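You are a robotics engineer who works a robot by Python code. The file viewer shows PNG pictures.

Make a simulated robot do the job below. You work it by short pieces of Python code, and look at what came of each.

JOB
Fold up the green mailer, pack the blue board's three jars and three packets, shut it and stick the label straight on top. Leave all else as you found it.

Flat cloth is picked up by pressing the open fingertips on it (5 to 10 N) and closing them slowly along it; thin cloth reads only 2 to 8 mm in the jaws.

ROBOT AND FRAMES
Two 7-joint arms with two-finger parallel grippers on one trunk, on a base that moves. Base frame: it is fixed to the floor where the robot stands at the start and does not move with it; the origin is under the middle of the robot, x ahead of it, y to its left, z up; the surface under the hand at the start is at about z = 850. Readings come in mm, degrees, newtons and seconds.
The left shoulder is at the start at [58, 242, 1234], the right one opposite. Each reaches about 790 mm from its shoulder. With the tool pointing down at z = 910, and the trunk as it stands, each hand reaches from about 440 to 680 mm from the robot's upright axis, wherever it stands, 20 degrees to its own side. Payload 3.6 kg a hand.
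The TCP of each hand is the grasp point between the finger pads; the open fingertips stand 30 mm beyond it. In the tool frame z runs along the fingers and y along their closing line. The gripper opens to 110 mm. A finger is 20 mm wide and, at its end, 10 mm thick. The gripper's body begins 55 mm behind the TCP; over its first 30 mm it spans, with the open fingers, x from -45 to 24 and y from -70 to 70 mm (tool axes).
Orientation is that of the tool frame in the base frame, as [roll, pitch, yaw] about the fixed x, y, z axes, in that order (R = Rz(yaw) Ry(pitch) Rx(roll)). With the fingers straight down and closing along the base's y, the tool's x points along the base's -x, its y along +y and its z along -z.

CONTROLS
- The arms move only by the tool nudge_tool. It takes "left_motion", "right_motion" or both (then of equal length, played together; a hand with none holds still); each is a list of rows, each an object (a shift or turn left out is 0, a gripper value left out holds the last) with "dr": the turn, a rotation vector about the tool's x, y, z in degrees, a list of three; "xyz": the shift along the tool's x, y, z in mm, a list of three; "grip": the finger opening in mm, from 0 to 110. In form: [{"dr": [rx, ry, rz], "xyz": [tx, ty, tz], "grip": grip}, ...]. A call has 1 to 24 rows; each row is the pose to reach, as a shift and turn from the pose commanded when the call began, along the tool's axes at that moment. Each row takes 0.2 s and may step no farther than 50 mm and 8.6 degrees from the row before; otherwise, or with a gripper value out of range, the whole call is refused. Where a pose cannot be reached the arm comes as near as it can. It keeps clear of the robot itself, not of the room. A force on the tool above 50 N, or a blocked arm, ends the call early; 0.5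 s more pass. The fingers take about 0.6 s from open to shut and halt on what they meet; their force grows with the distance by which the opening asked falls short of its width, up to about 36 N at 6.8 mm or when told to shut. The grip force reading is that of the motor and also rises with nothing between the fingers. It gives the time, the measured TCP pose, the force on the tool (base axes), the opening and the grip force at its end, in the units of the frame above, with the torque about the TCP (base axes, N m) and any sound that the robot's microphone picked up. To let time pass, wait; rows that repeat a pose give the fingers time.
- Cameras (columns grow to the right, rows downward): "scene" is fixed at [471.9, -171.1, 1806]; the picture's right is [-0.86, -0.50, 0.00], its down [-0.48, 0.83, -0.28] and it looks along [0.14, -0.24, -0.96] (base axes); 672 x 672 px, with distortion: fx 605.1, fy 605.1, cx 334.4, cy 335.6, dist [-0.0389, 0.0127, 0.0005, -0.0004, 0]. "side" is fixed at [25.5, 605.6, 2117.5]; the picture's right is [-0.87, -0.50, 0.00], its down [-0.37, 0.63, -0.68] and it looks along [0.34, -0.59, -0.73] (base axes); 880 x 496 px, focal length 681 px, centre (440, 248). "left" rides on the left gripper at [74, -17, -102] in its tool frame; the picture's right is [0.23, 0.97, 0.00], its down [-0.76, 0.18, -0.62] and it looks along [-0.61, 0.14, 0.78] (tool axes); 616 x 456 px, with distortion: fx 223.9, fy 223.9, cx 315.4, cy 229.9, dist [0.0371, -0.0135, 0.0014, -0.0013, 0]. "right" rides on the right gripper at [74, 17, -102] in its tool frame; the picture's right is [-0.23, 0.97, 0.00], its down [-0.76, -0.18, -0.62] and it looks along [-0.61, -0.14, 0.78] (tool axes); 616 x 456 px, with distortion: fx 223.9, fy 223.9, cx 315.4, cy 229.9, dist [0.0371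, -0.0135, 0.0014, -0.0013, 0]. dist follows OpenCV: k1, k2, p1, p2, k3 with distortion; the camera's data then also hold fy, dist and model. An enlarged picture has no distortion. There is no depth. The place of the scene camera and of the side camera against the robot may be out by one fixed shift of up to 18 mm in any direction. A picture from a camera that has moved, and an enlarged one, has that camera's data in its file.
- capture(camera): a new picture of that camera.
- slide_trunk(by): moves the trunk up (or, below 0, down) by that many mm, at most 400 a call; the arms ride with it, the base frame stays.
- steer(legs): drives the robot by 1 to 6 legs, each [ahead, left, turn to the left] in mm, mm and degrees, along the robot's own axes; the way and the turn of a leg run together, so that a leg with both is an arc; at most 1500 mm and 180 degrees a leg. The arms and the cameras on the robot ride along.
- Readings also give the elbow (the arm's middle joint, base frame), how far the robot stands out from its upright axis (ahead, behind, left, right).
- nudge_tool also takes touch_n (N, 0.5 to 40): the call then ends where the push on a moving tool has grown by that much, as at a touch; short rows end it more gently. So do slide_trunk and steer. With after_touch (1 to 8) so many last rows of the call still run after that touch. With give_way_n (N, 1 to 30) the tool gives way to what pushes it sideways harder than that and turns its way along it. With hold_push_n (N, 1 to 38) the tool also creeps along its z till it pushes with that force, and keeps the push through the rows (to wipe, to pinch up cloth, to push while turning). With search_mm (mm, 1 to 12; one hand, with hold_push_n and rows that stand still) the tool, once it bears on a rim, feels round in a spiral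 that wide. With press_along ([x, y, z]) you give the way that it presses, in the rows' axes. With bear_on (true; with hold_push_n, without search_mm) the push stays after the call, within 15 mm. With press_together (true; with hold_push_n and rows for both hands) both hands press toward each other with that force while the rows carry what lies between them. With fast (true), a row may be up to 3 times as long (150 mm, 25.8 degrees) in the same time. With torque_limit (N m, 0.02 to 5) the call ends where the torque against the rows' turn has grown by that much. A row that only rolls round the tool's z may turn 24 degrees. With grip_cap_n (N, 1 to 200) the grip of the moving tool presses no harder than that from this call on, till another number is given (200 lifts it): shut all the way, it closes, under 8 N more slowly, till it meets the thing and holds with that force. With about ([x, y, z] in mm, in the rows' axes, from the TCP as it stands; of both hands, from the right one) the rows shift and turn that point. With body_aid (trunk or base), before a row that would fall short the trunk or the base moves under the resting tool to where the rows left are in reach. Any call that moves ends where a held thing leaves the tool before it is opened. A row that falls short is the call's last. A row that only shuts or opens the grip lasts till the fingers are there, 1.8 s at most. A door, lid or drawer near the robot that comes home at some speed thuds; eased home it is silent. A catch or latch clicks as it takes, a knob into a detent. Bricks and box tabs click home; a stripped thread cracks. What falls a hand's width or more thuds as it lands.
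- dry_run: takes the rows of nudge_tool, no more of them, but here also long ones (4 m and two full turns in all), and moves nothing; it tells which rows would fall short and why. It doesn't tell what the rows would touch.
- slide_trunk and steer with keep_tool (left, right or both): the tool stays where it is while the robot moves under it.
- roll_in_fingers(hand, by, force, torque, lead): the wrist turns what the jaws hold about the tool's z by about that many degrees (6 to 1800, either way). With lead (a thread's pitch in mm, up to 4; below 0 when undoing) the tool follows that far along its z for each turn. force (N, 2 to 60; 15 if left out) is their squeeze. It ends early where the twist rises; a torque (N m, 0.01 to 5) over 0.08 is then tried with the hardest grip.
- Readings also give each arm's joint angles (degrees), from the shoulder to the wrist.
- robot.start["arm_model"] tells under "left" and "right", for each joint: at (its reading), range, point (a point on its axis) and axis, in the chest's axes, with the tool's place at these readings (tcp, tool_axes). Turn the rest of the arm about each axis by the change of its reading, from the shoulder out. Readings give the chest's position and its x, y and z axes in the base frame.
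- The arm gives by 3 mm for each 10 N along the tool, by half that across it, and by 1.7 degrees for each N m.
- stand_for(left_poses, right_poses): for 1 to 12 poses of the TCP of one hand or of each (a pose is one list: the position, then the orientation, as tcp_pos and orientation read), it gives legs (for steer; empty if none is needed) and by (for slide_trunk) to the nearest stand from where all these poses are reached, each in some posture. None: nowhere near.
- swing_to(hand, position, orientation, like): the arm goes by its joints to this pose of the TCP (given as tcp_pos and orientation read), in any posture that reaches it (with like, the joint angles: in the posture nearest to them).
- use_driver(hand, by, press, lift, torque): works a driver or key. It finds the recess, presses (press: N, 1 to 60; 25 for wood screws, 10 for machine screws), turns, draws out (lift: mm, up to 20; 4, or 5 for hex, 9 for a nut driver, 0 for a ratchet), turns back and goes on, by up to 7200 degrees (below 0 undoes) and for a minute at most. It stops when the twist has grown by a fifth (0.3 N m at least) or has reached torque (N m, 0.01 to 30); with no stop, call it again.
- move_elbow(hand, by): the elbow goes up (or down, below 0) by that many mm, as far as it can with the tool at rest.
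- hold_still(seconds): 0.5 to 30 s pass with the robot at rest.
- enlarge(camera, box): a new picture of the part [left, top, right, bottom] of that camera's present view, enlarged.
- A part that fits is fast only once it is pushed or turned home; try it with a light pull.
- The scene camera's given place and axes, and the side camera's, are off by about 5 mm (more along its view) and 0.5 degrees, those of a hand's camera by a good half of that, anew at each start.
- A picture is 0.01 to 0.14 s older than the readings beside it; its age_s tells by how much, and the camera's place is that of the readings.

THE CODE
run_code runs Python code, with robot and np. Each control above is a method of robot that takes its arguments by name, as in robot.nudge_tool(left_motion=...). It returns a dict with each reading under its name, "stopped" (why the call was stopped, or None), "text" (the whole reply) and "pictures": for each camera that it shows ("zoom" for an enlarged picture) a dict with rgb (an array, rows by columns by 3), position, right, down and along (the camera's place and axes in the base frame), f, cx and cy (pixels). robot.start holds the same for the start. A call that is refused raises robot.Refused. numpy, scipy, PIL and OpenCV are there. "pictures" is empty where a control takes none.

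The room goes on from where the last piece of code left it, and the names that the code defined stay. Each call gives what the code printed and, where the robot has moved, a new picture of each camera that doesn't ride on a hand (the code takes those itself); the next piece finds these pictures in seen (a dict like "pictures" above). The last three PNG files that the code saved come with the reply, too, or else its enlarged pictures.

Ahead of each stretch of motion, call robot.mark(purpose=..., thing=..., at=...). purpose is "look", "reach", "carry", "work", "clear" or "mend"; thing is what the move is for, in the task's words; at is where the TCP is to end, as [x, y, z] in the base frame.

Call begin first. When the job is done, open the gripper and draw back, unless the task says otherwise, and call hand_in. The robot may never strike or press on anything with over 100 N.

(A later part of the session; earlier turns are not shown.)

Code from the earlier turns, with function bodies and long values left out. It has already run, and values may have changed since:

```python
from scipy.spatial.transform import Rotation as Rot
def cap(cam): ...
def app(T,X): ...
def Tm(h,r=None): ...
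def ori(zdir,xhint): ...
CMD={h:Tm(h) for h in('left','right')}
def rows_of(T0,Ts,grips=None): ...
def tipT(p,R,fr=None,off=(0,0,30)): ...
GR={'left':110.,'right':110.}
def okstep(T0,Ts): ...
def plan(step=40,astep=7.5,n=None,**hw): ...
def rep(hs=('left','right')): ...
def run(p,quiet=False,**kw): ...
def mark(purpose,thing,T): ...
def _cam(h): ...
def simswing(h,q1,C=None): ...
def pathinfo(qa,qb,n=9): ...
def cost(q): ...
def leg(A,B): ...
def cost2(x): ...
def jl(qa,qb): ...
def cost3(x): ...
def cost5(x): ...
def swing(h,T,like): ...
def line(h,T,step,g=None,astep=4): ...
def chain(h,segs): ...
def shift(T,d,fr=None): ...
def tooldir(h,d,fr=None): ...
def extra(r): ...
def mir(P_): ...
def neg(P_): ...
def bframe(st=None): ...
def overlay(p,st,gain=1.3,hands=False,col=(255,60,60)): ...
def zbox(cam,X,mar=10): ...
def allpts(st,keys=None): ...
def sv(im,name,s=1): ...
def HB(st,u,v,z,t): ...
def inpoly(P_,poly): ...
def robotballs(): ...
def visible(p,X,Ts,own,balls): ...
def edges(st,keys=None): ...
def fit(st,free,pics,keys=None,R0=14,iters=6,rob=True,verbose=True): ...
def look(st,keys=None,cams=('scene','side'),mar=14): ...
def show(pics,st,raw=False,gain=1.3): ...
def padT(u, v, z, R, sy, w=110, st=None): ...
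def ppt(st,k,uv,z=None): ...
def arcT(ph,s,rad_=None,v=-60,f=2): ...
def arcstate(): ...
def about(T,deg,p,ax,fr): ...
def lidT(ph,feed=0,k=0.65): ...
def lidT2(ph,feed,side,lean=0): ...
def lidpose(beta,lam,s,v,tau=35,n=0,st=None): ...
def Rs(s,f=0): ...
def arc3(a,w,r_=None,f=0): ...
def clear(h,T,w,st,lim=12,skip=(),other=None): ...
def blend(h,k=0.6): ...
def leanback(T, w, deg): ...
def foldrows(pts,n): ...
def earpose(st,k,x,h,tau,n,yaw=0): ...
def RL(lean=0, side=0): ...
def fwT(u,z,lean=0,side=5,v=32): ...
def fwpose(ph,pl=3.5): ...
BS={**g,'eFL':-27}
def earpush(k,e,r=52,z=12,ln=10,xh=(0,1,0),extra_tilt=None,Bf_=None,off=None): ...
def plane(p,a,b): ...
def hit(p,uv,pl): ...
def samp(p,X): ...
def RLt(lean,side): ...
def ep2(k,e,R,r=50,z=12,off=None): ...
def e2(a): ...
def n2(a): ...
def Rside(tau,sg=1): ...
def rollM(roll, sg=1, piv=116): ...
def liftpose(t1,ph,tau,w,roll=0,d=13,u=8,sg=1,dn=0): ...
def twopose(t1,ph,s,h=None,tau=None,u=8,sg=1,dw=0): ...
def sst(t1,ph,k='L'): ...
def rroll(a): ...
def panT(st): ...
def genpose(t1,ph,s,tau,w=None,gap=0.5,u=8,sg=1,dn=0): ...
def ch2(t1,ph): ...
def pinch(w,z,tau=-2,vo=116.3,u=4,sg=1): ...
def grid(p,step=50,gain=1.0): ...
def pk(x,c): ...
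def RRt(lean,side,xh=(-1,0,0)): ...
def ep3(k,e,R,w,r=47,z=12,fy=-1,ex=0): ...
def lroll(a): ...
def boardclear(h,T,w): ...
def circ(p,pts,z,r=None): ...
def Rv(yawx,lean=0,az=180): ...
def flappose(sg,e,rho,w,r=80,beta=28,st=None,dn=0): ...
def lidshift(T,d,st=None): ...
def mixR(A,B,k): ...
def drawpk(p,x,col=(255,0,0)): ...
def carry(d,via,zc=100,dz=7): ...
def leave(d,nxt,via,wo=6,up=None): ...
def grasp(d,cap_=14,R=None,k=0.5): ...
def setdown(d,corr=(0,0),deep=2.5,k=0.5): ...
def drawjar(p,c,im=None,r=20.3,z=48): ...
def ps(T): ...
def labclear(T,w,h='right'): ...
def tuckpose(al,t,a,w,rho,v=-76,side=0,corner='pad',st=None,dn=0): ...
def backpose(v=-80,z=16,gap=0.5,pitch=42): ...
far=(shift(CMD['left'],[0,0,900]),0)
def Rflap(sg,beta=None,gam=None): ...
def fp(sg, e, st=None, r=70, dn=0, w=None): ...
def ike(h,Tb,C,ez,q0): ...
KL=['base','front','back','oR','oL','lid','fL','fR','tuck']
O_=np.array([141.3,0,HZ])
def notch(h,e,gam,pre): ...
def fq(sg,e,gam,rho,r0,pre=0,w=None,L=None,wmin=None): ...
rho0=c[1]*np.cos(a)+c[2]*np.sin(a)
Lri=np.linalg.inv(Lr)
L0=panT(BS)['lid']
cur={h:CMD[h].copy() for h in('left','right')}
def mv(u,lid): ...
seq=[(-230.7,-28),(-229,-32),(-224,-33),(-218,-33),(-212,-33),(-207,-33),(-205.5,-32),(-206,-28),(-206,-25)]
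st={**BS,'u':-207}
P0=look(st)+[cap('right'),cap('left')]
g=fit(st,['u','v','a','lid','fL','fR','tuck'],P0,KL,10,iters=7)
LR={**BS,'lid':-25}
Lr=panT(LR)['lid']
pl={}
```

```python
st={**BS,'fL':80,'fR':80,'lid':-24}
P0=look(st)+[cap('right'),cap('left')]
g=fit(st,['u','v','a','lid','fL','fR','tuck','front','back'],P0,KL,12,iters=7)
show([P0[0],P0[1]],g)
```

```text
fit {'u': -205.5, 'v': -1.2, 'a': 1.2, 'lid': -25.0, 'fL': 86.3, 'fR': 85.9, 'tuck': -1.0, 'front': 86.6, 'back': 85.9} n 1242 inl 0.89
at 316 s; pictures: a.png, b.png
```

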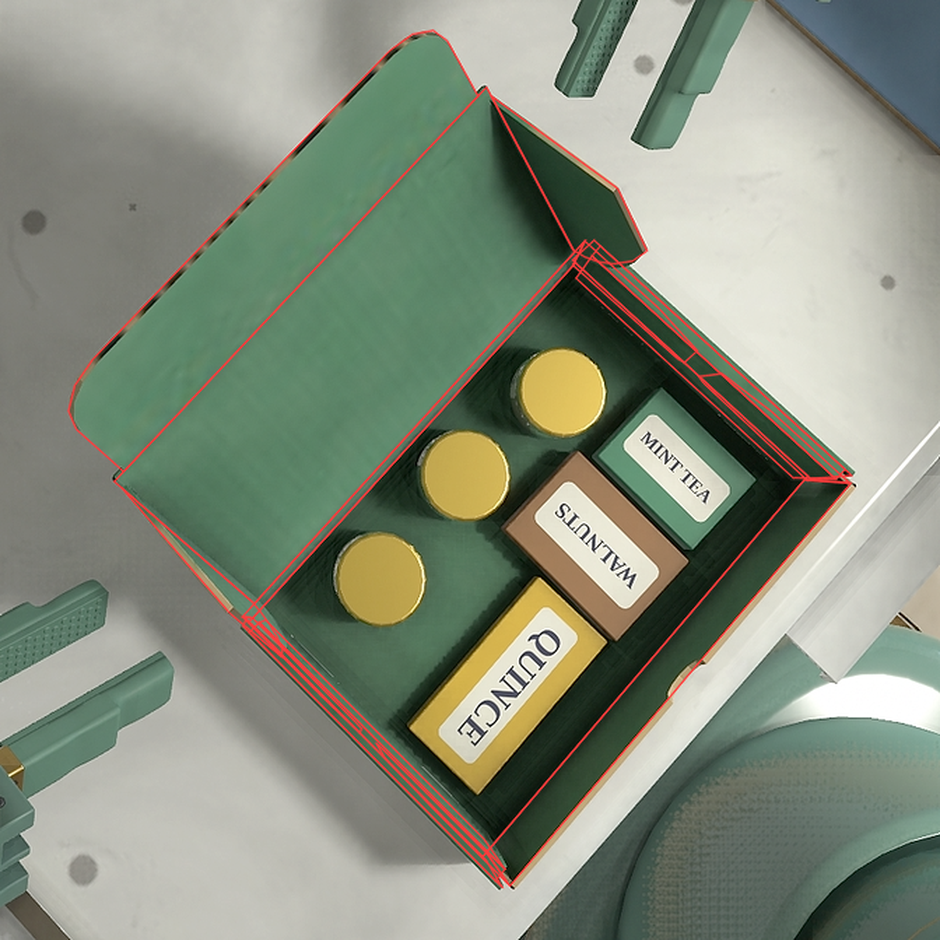

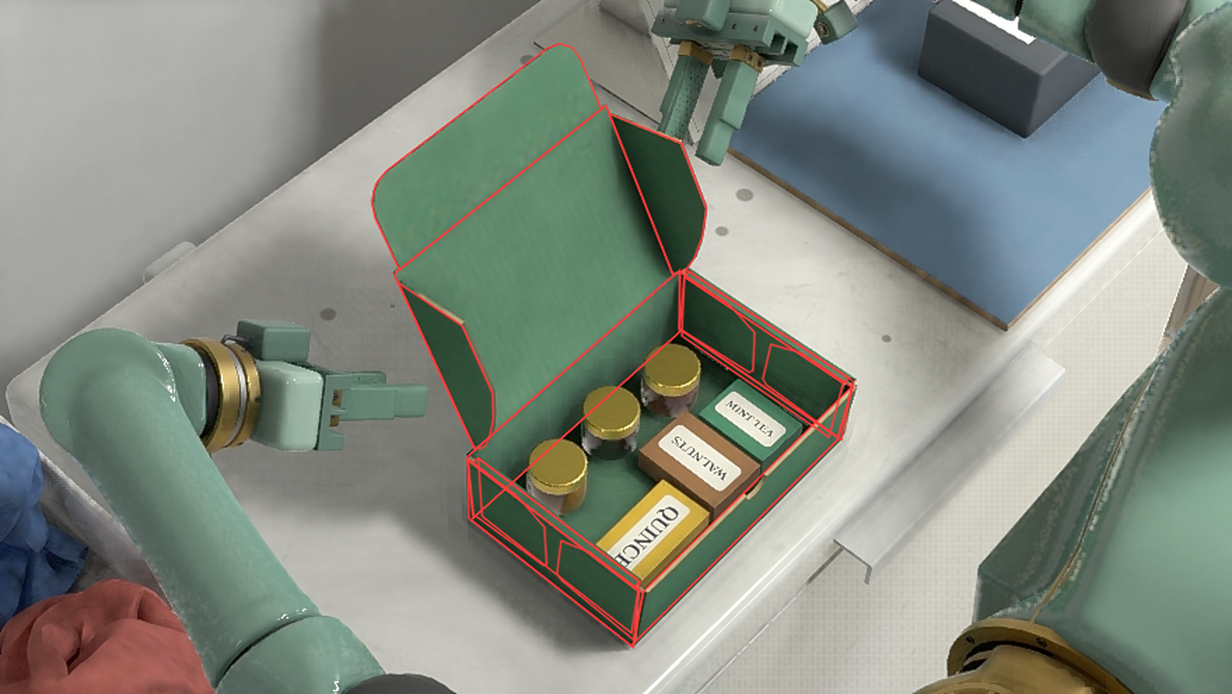

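```python
BS.update(g); BS.update(u=-206,back=86.5,lid=-25.6,tuck=0); Bf=bframe(BS); blend('left',0.5); blend('right',0.5)
def backpose(v=-80,z=16,u0=76.2,pitch=42,yaw=11):
    b=np.radians(pitch); R=Rot.from_rotvec([0,0,np.radians(yaw)]).as_matrix()@ori([0,np.cos(b),-np.sin(b)],[0,-np.sin(b),-np.cos(b)]); sy=-np.sign(R[0,1])
    return tipT([u0,v,z],R,Bf,off=(0,sy*10,30))
def Rtuck(a,side=25): return Rot.from_rotvec([0,-np.radians(a-90),0]).as_matrix()@RL(0,side)
def hinge(st=None): return ppt(st or BS,'lid',(141.3,0))[[0,2]]
def tuckpose(al,t,a,w,rho,v=-77,side=25,corner='pad',st=None,dn=0):
    Q=hinge(st)+145.1*e2(al)+rho*e2(al+t)+(1.2+dn)*e2(al+t-90); R=Rtuck(a,side)
    sy=np.sign(R[:,1]@np.array([np.sin(np.radians(a)),0,-np.cos(np.radians(a))]))   # the rear finger
    return tipT([Q[0],v,Q[1]],R,Bf,off=(10,sy*(w/2+(10 if corner=='back' else 0)),30))
def forkpose(al,a,w,rho=20,off=0,v=-70,side=25):
    # centre line of the fingers at angle a through the crease (off: shifted to the rear)
    Q=hinge()+145.1*e2(al)+rho*e2(a)+off*e2(a-90); return tipT([Q[0],v,Q[1]],Rtuck(a,side),Bf,off=(10,0,30))
AL=BS['back']+BS['lid']; print('lid dir',AL,'hinge',hinge())
Tb=backpose(); WR=[(tipT([118,-160,100],mixR(np.linalg.inv(Bf)@CMD['right'],np.linalg.inv(Bf)@Tb,0.5),Bf),18),(shift(Tb,[7,-32,32],Bf),2),(shift(Tb,[3,-6,5],Bf),0),(Tb,0)]
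Ta=forkpose(AL,98,46,rho=66,off=25); Tg=forkpose(AL,98,46,rho=16,off=25)
La=np.linalg.inv(Bf)@CMD['left']; Lb=np.linalg.inv(Bf)@Ta
WL=[(tipT([112,160,215],mixR(La,Lb,0.4),Bf),38),(tipT([150,95,278],mixR(La,Lb,0.85),Bf),46),(shift(Ta,[0,40,14],Bf),46),(shift(Ta,[0,6,0],Bf),46),(Tg,46)]
pl=plan(step=26,astep=6,left=WL,right=WR); n=len(pl['left']); print(n)
for k in range(n):
    c=clear('left',*pl['left'][k],BS,lim=9,other=pl['right'][k]),clear('right',*pl['right'][k],BS,lim=7,other=far)
    if c[0] or c[1]: print(k,c)
later=[forkpose(AL,98,6),forkpose(AL,130,6),forkpose(AL,152,6),tuckpose(90,92,145,34,42),tuckpose(125,98,128,0,32,corner='back'),tuckpose(158,101,112,0,32,corner='back'),tipT([-55,-40,72],RL(5,10),Bf)]
idx=list(range(1,n,2))+[n-1]
print(robot.dry_run(left_motion=rows_of(CMD['left'],[pl['left'][k][0] for k in idx]+later,[None]*(len(idx)+7)),right_motion=rows_of(CMD['right'],[pl['right'][k][0] for k in idx]+[Tb]*7,[None]*(len(idx)+7)))['text'],len(idx))
```

```text
lid dir 60.9 hinge [77.2 69.6]
16
10 ([], ['f+/back 6', 'f+/eBR 6'])
11 ([], ['f+/back 4', 'f+/eBR 4', 'f+/oR 6'])
12 ([], ['f+/back 3', 'f+/eBR 5', 'f+/oR 6'])
13 ([], ['f+/back 2', 'f+/eBR 2', 'f+/oR 4'])
14 (['f+/tuck 9'], ['f+/back 1', 'f+/eBR 3', 'f+/oR 4'])
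15 (['f-/tuck 7'], ['f+/back -0', 'f+/eBR 1', 'f+/oR 3', 'f+/iR 6', 'cam/low 25'])
every row is in reach 9
at 316 s; pictures: scene, side
```

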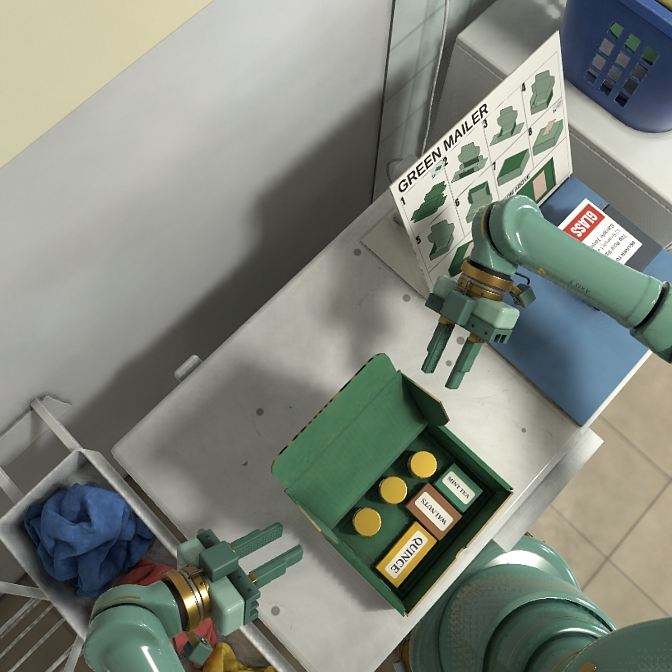

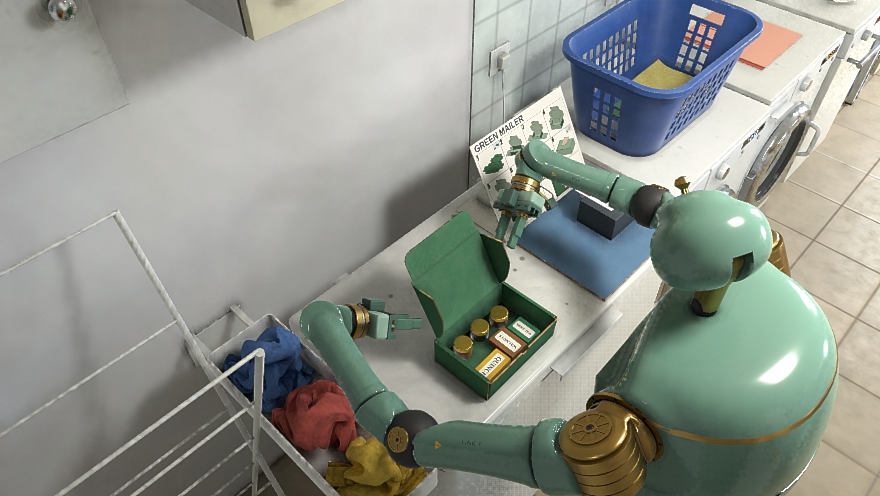

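```python
mark('reach','mailer tuck flap',Tg); r=run(pl)
P0=look(BS)+[cap('right'),cap('left')]
g=fit(BS,['u','v','a','lid','tuck','back'],P0,KL,6,iters=5)
show([P0[1],P0[2],P0[3]],g)
```

```text
L tip [-34.6 -79.6 218.6] z [0.14, -0.42, -0.9] x [0.04, 0.91, -0.42] F [-0.1 -0.7  0.1] w 46.1 g 0.0 err [ 0.  -3.  -1.3] 0.2deg q [  87  -10  -56   43  100 -100  -16] elb [-289.  187.  354.]
R tip [-119.   -76.9   15.5] z [-0.16, 0.72, -0.67] x [0.14, -0.66, -0.74] F [ 1.2  0.4 -0.1] w 0.0 g 27.7 err [-0.5  0.7 -0.4] 0.5deg q [ 50  25 -43  65 120 -97 -52] elb [-356. -340.  191.]
fit {'u': -206.9, 'v': -0.6, 'a': 0.6, 'lid': -21.9, 'tuck': 0.8, 'back': 83.7} n 522 inl 0.94
at 320 s; pictures: scene, side, a.png, b.png, c.png
```

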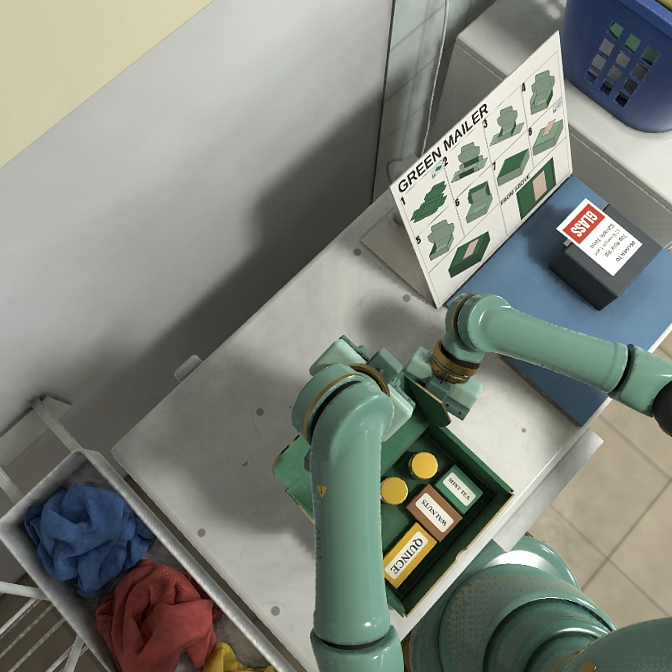

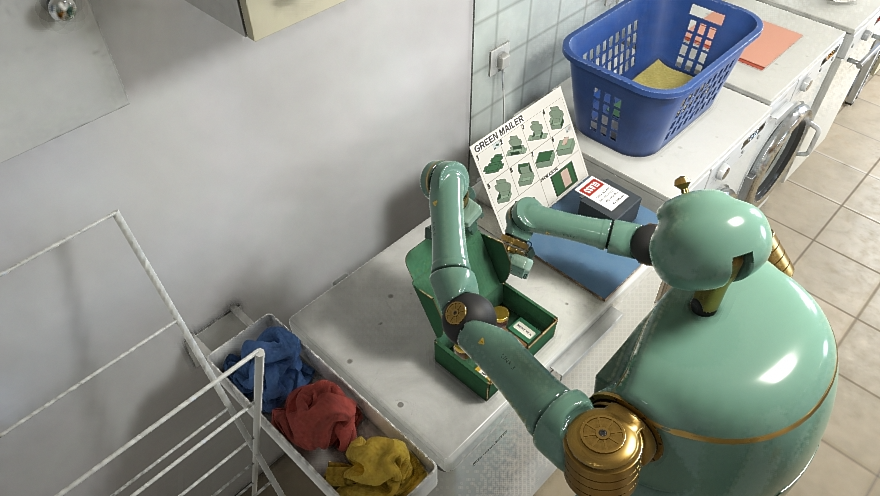

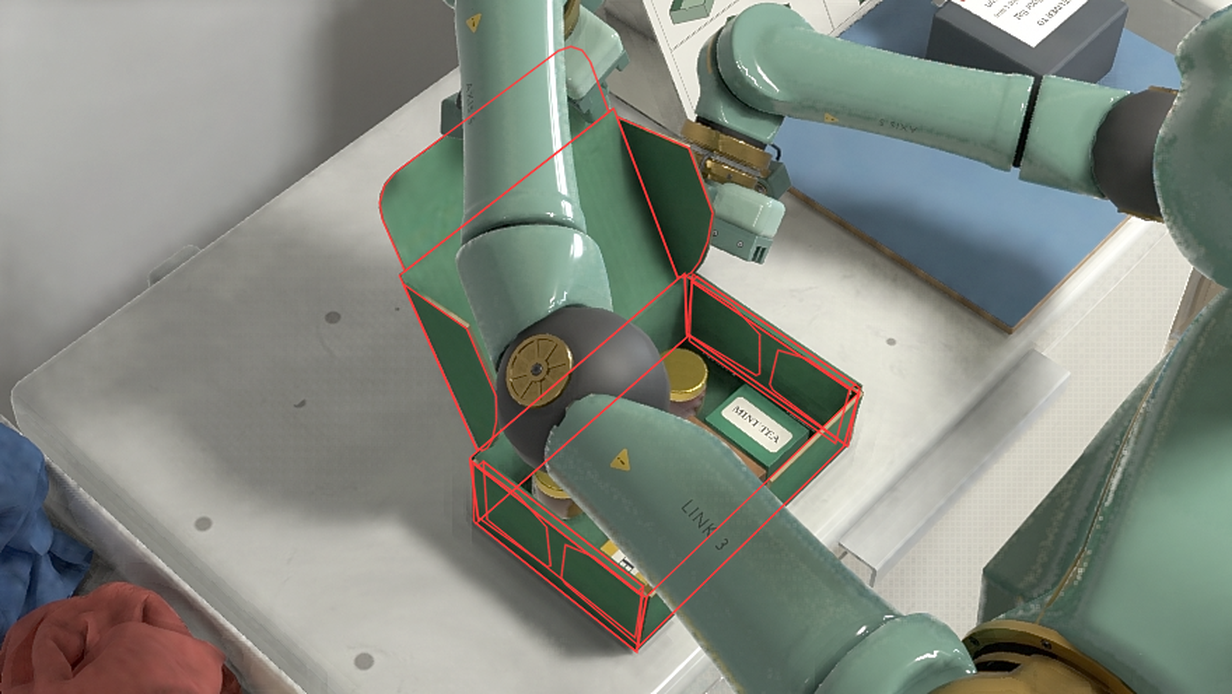

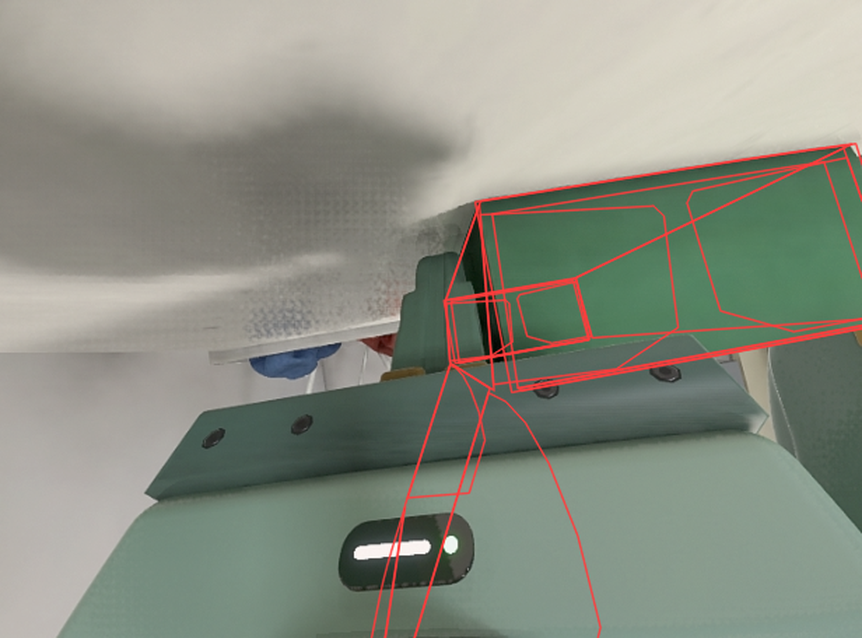

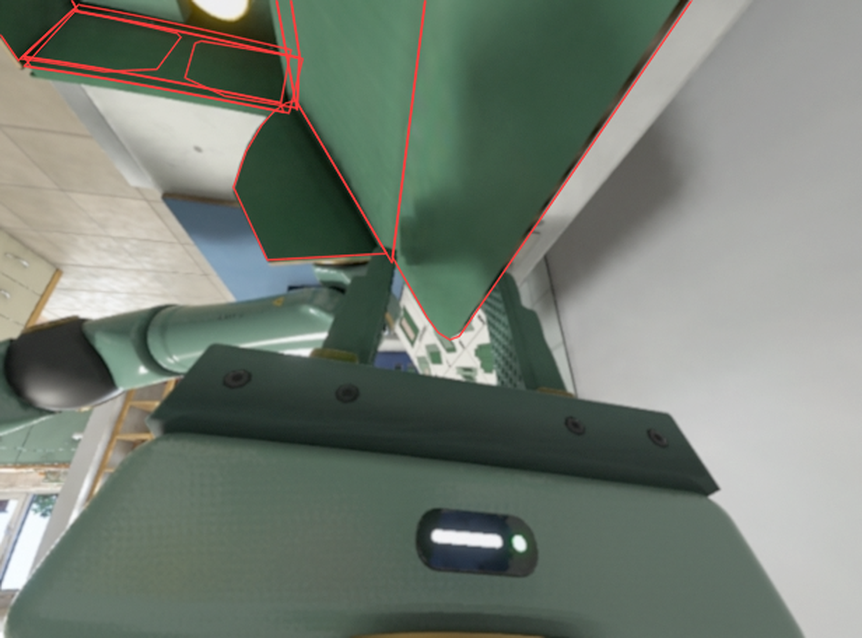

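```python
BS.update(u=-206.4,v=-0.8,a=0.9,back=85.5,lid=-23.8); Bf=bframe(BS); AL=BS['back']+BS['lid']; blend('left',0.5)
rows=[(forkpose(AL,98,w,rho=17,off=o),w) for w,o in[(40,21.5),(33,17.5),(26,13),(19,8.5),(12,4),(6,0.5)]]
rows+=[(forkpose(AL,a,6,rho=17,off=0),6) for a in np.arange(102,131,4.)]
mark('work','mailer tuck flap',rows[-1][0]); r=run({'left':rows},grip_cap_n=15); rep(['right'])
st={**BS,'tuck':62}
P0=look(st)+[cap('right'),cap('left')]
g=fit(st,['u','v','a','lid','tuck','back'],P0,KL,10,iters=6)
show([P0[0],P0[1],P0[3]],g)
```

```text
L tip [-69.2 -76.6 215. ] z [0.58, -0.41, -0.7] x [0.25, 0.91, -0.32] F [-0.7  0.4  3. ] w 6.7 g 3.4 err [2.6 1.  1.7] 0.5deg q [ 74   6 -65  92  65 -89   0] elb [-299.  269.  277.]
R tip [-119.1  -77.1   15.7] z [-0.16, 0.72, -0.67] x [0.14, -0.66, -0.74] F [ 1.4 -0.4 -0.4] w 0.0 g 27.7 err [-0.6  0.5 -0.2] 0.5deg q [ 50  25 -43  65 120 -97 -52] elb [-356. -340.  191.]
fit {'u': -208.6, 'v': -1.0, 'a': 1.0, 'lid': -20.8, 'tuck': 61.0, 'back': 83.5} n 461 inl 0.89
at 323 s; pictures: scene, side, a.png, b.png, c.png
```

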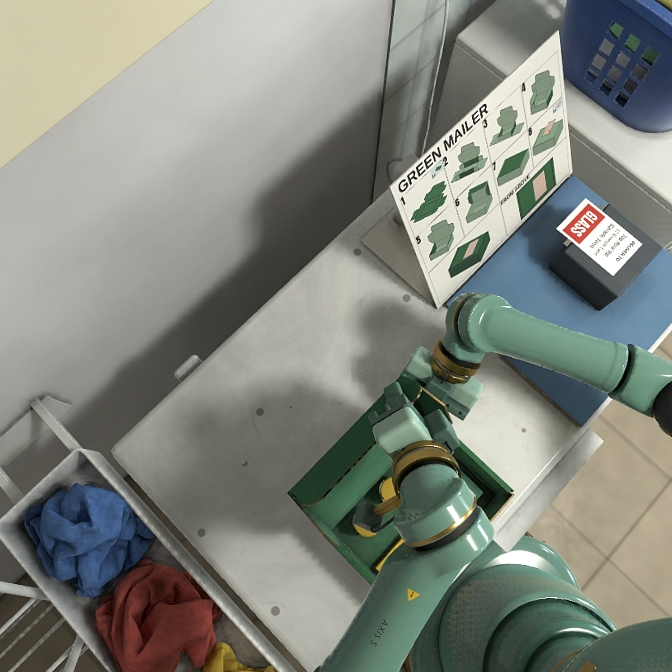

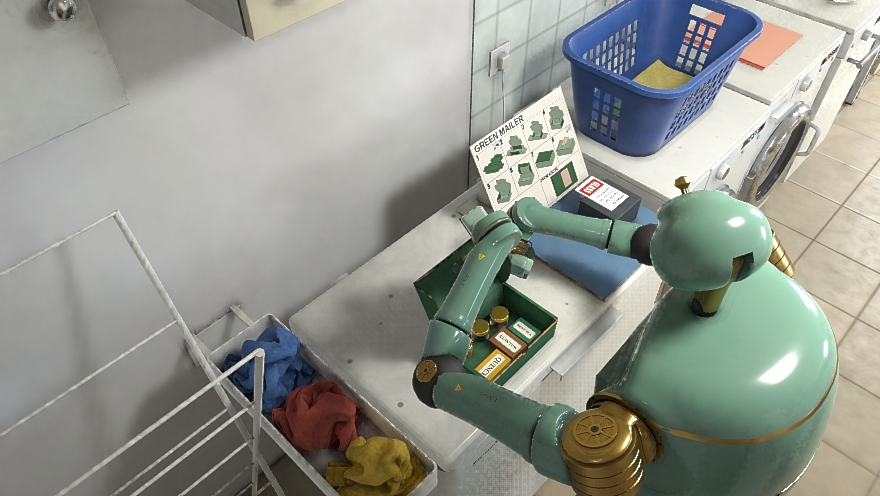

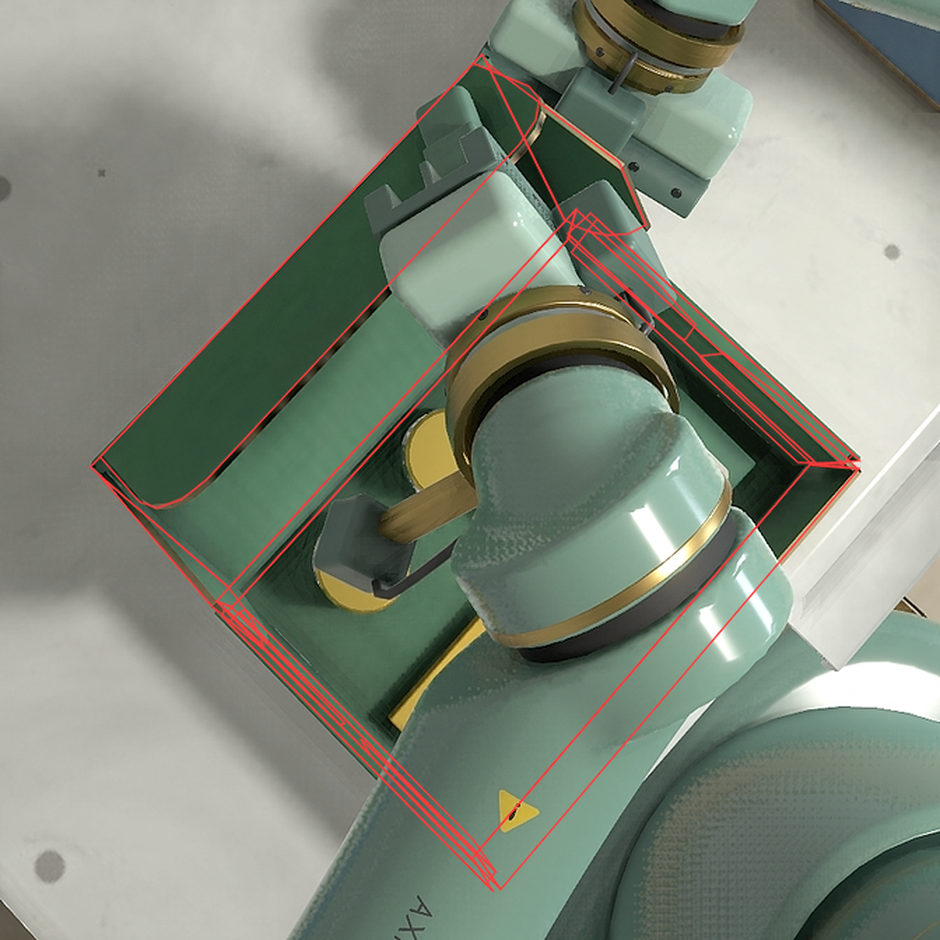

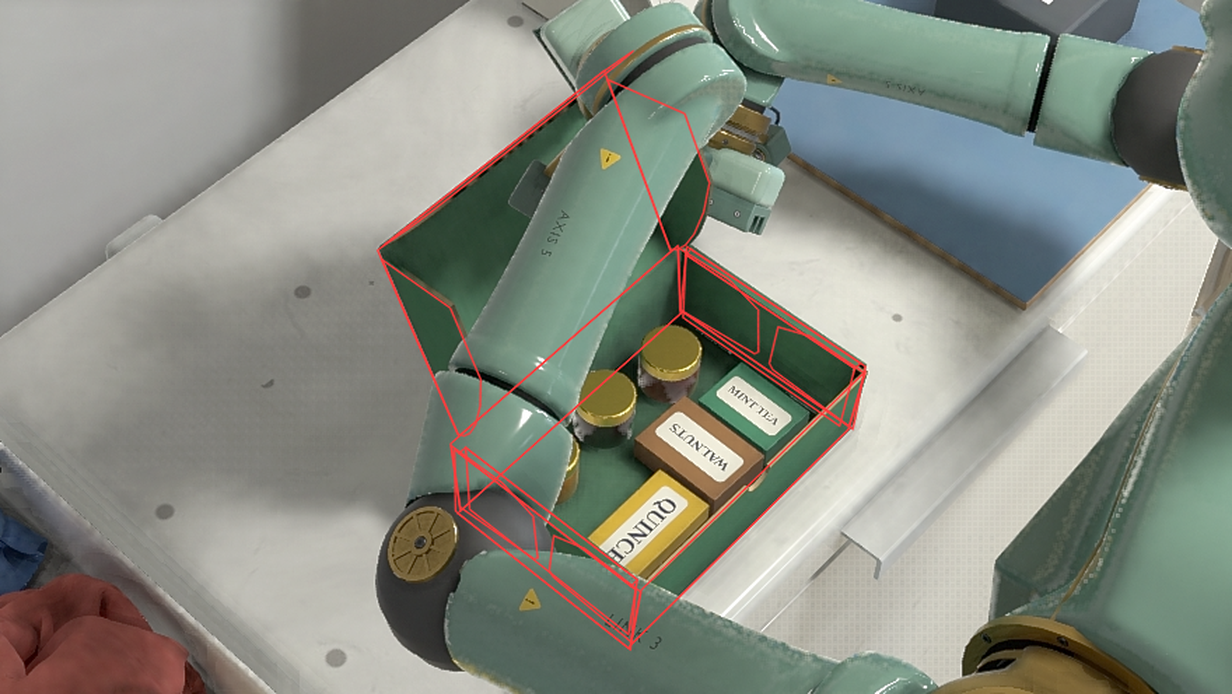

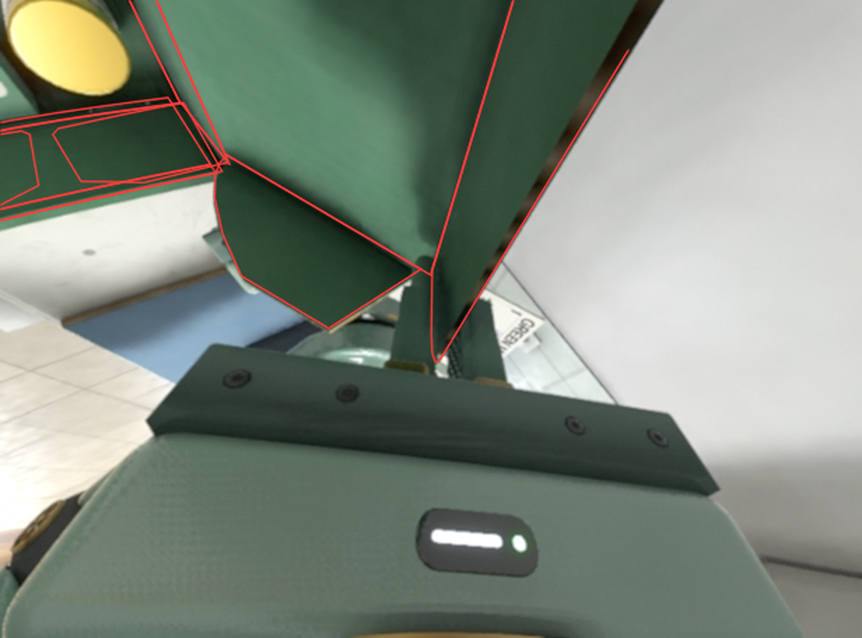

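```python
BS.update(u=-207.3,v=-0.9,a=1.0,back=85,lid=-22.5,tuck=61); Bf=bframe(BS); AL=62.3
def tp(al,t,a,w,rho=41,dn=0,**k):
    if al+t-a<90: return tuckpose(al,t,a,w,rho,dn=dn,**k),w
    return tuckpose(al,t,a,w,rho-10,corner='back',dn=dn,**k),w
def stl(al,t): return {**BS,'lid':al-BS['back'],'tuck':t}
rel=[(forkpose(AL,122,12,rho=18,off=1.5),12),(forkpose(AL,114,20,rho=21,off=0),20),(forkpose(AL,106,28,rho=28,off=-5),28),tp(AL,34,98,30,41,dn=3)]
for (T,w),t in zip(rel,(50,40,34,34)): print(clear('left',T,w,stl(AL,t),lim=6))
CP=np.array([(AL,35,98,30),(75,42,102,30),(88,52,107,30),(100,63,111,30),(112,74,114,30),(124,85,115,26),(136,94,113,14),(146,100,110,4),(152,101.5,108,0),(157,101.5,106,0),(162,100.5,105,0)],float)
def cp(al,**k): return tp(al,*[float(np.interp(al,CP[:,0],CP[:,j])) for j in(1,2,3)],**k)
for al,t,a,w in CP:
    T,w=cp(al); tipT_=hinge()+145.1*e2(al)+62.4*e2(al+t); print(al,'tip',tipT_.round(1),app(np.linalg.inv(Bf)@T,[0,0,30]).round(),clear('left',T,w,stl(al,t),lim=6))
```

```text
['f+/tuck -1']
['f+/tuck -1']
['f+/tuck -1']
['f+/tuck 2']
62.3 tip [138.5 259.8] [127. -86. 241.] ['f+/tuck -0']
75.0 tip [ 88.2 265.2] [ 83. -86. 248.] ['f+/tuck 0']
88.0 tip [ 36.2 254.6] [ 38. -86. 241.] ['f+/tuck 1']
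100.0 tip [ -5.9 230.6] [ -1. -86. 224.] ['f+/tuck 1']
112.0 tip [-37.5 197.5] [-32. -86. 199.] ['f+/tuck 1']
124.0 tip [-56.8 159.5] [-53. -86. 170.] ['f+/tuck 1', 'f-/tuck 5']
136.0 tip [-65.5 122.4] [-64. -86. 145.] ['f+/tuck 1']
146.0 tip [-66.7  93.6] [-68. -86. 123.] ['f+/tuck 1']
152.0 tip [-66.9  77.7] [-70. -86. 109.] ['f+/tuck 1']
157.0 tip [-67.1  65. ] [-73. -86.  97.] ['f+/tuck 1']
162.0 tip [-67.2  52.4] [-75. -86.  85.] ['f+/tuck 0']
at 323 s; pictures: none, as the robot has not moved
```

```python
import inspect
print(CP)
print(len(rel))
for T,w in rel: print(ps(T),w)
print(BS,AL)
```

```text
[[ 62.3  35.   98.   30. ]
 [ 75.   42.  102.   30. ]
 [ 88.   52.  107.   30. ]
 [100.   63.  111.   30. ]
 [112.   74.  114.   30. ]
 [124.   85.  115.   26. ]
 [136.   94.  113.   14. ]
 [146.  100.  110.    4. ]
 [152.  101.5 108.    0. ]
 [157.  101.5 106.    0. ]
 [162.  100.5 105.    0. ]]
4
[476.8, -306.3, 1090.1, 145.42, 21.0, 62.82] 12
[480.3, -307.1, 1095.3, 153.84, 22.71, 65.96] 20
[480.4, -307.2, 1103.1, 162.44, 23.97, 69.38] 28
[480.4, -314.4, 1117.6, 171.19, 24.74, 72.99] 30
{'u': -207.3, 'v': -0.9, 'a': 1.0, 'back': 85, 'lid': -22.5, 'tuck': 61, 'fR': 85.9, 'fL': 86.3, 'eBR': 90, 'eBL': 90, 'front': 86.6, 'eFL': 90, 'eFR': 90, 'oL': 90, 'phL': 180, 'oR': 90, 'sR': 90, 'iR': 90} 62.3
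at 323 s; pictures: none, as the robot has not moved
```

```python
import dis
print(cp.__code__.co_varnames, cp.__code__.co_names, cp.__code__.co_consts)
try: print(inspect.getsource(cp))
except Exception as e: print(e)
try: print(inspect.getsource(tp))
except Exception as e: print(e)
print(KL)
for al in [62.3,70,80,90,100,110,120,130,140,146,150,155,158,162]:
    T,w=cp(al); t=np.interp(al,CP[:,0],CP[:,1])
    print(al,round(t,1),app(np.linalg.inv(Bf)@T,[0,0,30]).round(1),round(w,1),clear('left',T,w,stl(al,t),lim=8))
pics=look(BS); show(pics,BS,raw=True)
rep()
```

```text
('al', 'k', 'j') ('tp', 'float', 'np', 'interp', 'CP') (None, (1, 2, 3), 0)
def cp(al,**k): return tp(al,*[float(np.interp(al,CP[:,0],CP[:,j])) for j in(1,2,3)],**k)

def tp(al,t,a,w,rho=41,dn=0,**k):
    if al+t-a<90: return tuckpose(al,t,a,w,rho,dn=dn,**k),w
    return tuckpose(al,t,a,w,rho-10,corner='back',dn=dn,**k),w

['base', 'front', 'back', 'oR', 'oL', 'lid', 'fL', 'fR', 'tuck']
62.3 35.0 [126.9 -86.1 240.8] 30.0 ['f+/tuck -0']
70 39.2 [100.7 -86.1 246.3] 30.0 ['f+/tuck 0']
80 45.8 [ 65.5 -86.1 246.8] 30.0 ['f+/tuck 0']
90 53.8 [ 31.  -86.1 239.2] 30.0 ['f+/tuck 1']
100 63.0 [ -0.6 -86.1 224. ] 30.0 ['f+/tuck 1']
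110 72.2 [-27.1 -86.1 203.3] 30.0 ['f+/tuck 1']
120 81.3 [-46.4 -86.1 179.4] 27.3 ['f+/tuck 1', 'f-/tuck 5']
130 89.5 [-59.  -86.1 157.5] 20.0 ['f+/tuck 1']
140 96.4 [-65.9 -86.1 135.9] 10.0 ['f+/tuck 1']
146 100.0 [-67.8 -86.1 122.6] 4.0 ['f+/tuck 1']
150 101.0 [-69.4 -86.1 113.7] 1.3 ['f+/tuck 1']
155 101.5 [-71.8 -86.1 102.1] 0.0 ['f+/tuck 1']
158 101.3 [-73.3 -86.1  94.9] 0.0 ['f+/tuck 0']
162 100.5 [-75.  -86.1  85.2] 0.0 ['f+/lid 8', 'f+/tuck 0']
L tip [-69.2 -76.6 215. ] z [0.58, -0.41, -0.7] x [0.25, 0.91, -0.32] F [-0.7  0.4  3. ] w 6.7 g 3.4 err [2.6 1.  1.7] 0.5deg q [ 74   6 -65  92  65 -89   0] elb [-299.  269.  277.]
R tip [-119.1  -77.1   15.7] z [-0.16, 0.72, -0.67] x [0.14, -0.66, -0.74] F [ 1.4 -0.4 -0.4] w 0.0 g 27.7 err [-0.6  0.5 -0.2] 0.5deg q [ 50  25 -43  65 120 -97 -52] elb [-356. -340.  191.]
at 323 s; pictures: a.png, b.png
```

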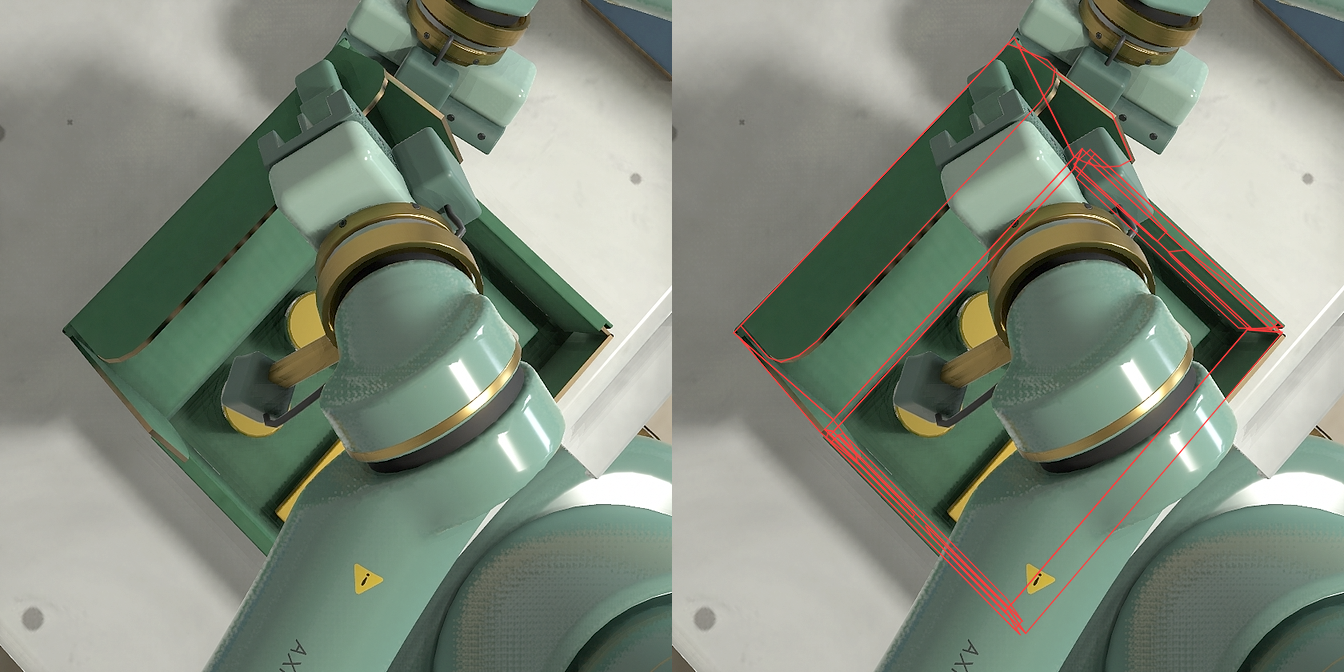

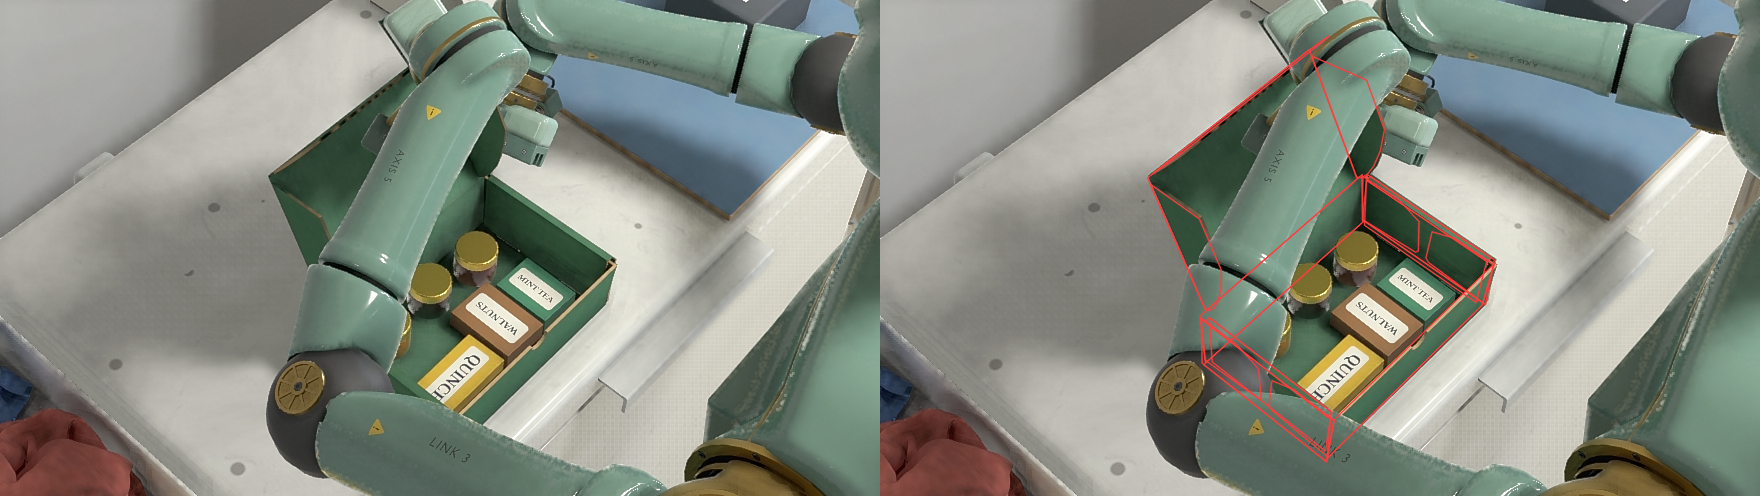

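```python
path=list(rel)+[cp(al) for al in np.arange(66,101,3.8)]
print(okstep(CMD['left'],[a for a,b in path]))
mark('work','mailer lid: shut it',cp(162)[0])
r=run({'left':path})
alc=66+3.8*9
st=stl(alc,63)
pics=look(st)
st=fit(st,['lid','tuck','u','v','a'],pics,KL); st=fit(st,['lid','tuck','u','v','a','back','fL','fR'],pics,KL,R0=6)
show(pics,st,raw=True); sv(cap('left')['rgb'],'c.png',1.5)
print(st['lid']+st['back'],st['tuck'])
```

```text
True
L tip [-209.   -84.2  226.6] z [0.33, -0.41, -0.85] x [0.13, 0.91, -0.39] F [-0.2  0.3  2.2] w 30.4 g 0.9 err [-2.   2.7  2.9] 0.4deg q [  80    8  -69  109   93 -107   31] elb [-290.  278.  308.]
fit {'lid': 21.9, 'tuck': 34.7, 'u': -207.8, 'v': -0.3, 'a': -0.1} n 291 inl 0.95
fit {'lid': 24.7, 'tuck': 35.2, 'u': -207.9, 'v': -0.1, 'a': -0.3, 'back': 83.0, 'fL': 86.2, 'fR': 81.0} n 261 inl 0.93
107.7 35.2
at 326 s; pictures: scene, side, a.png, b.png, c.png
```

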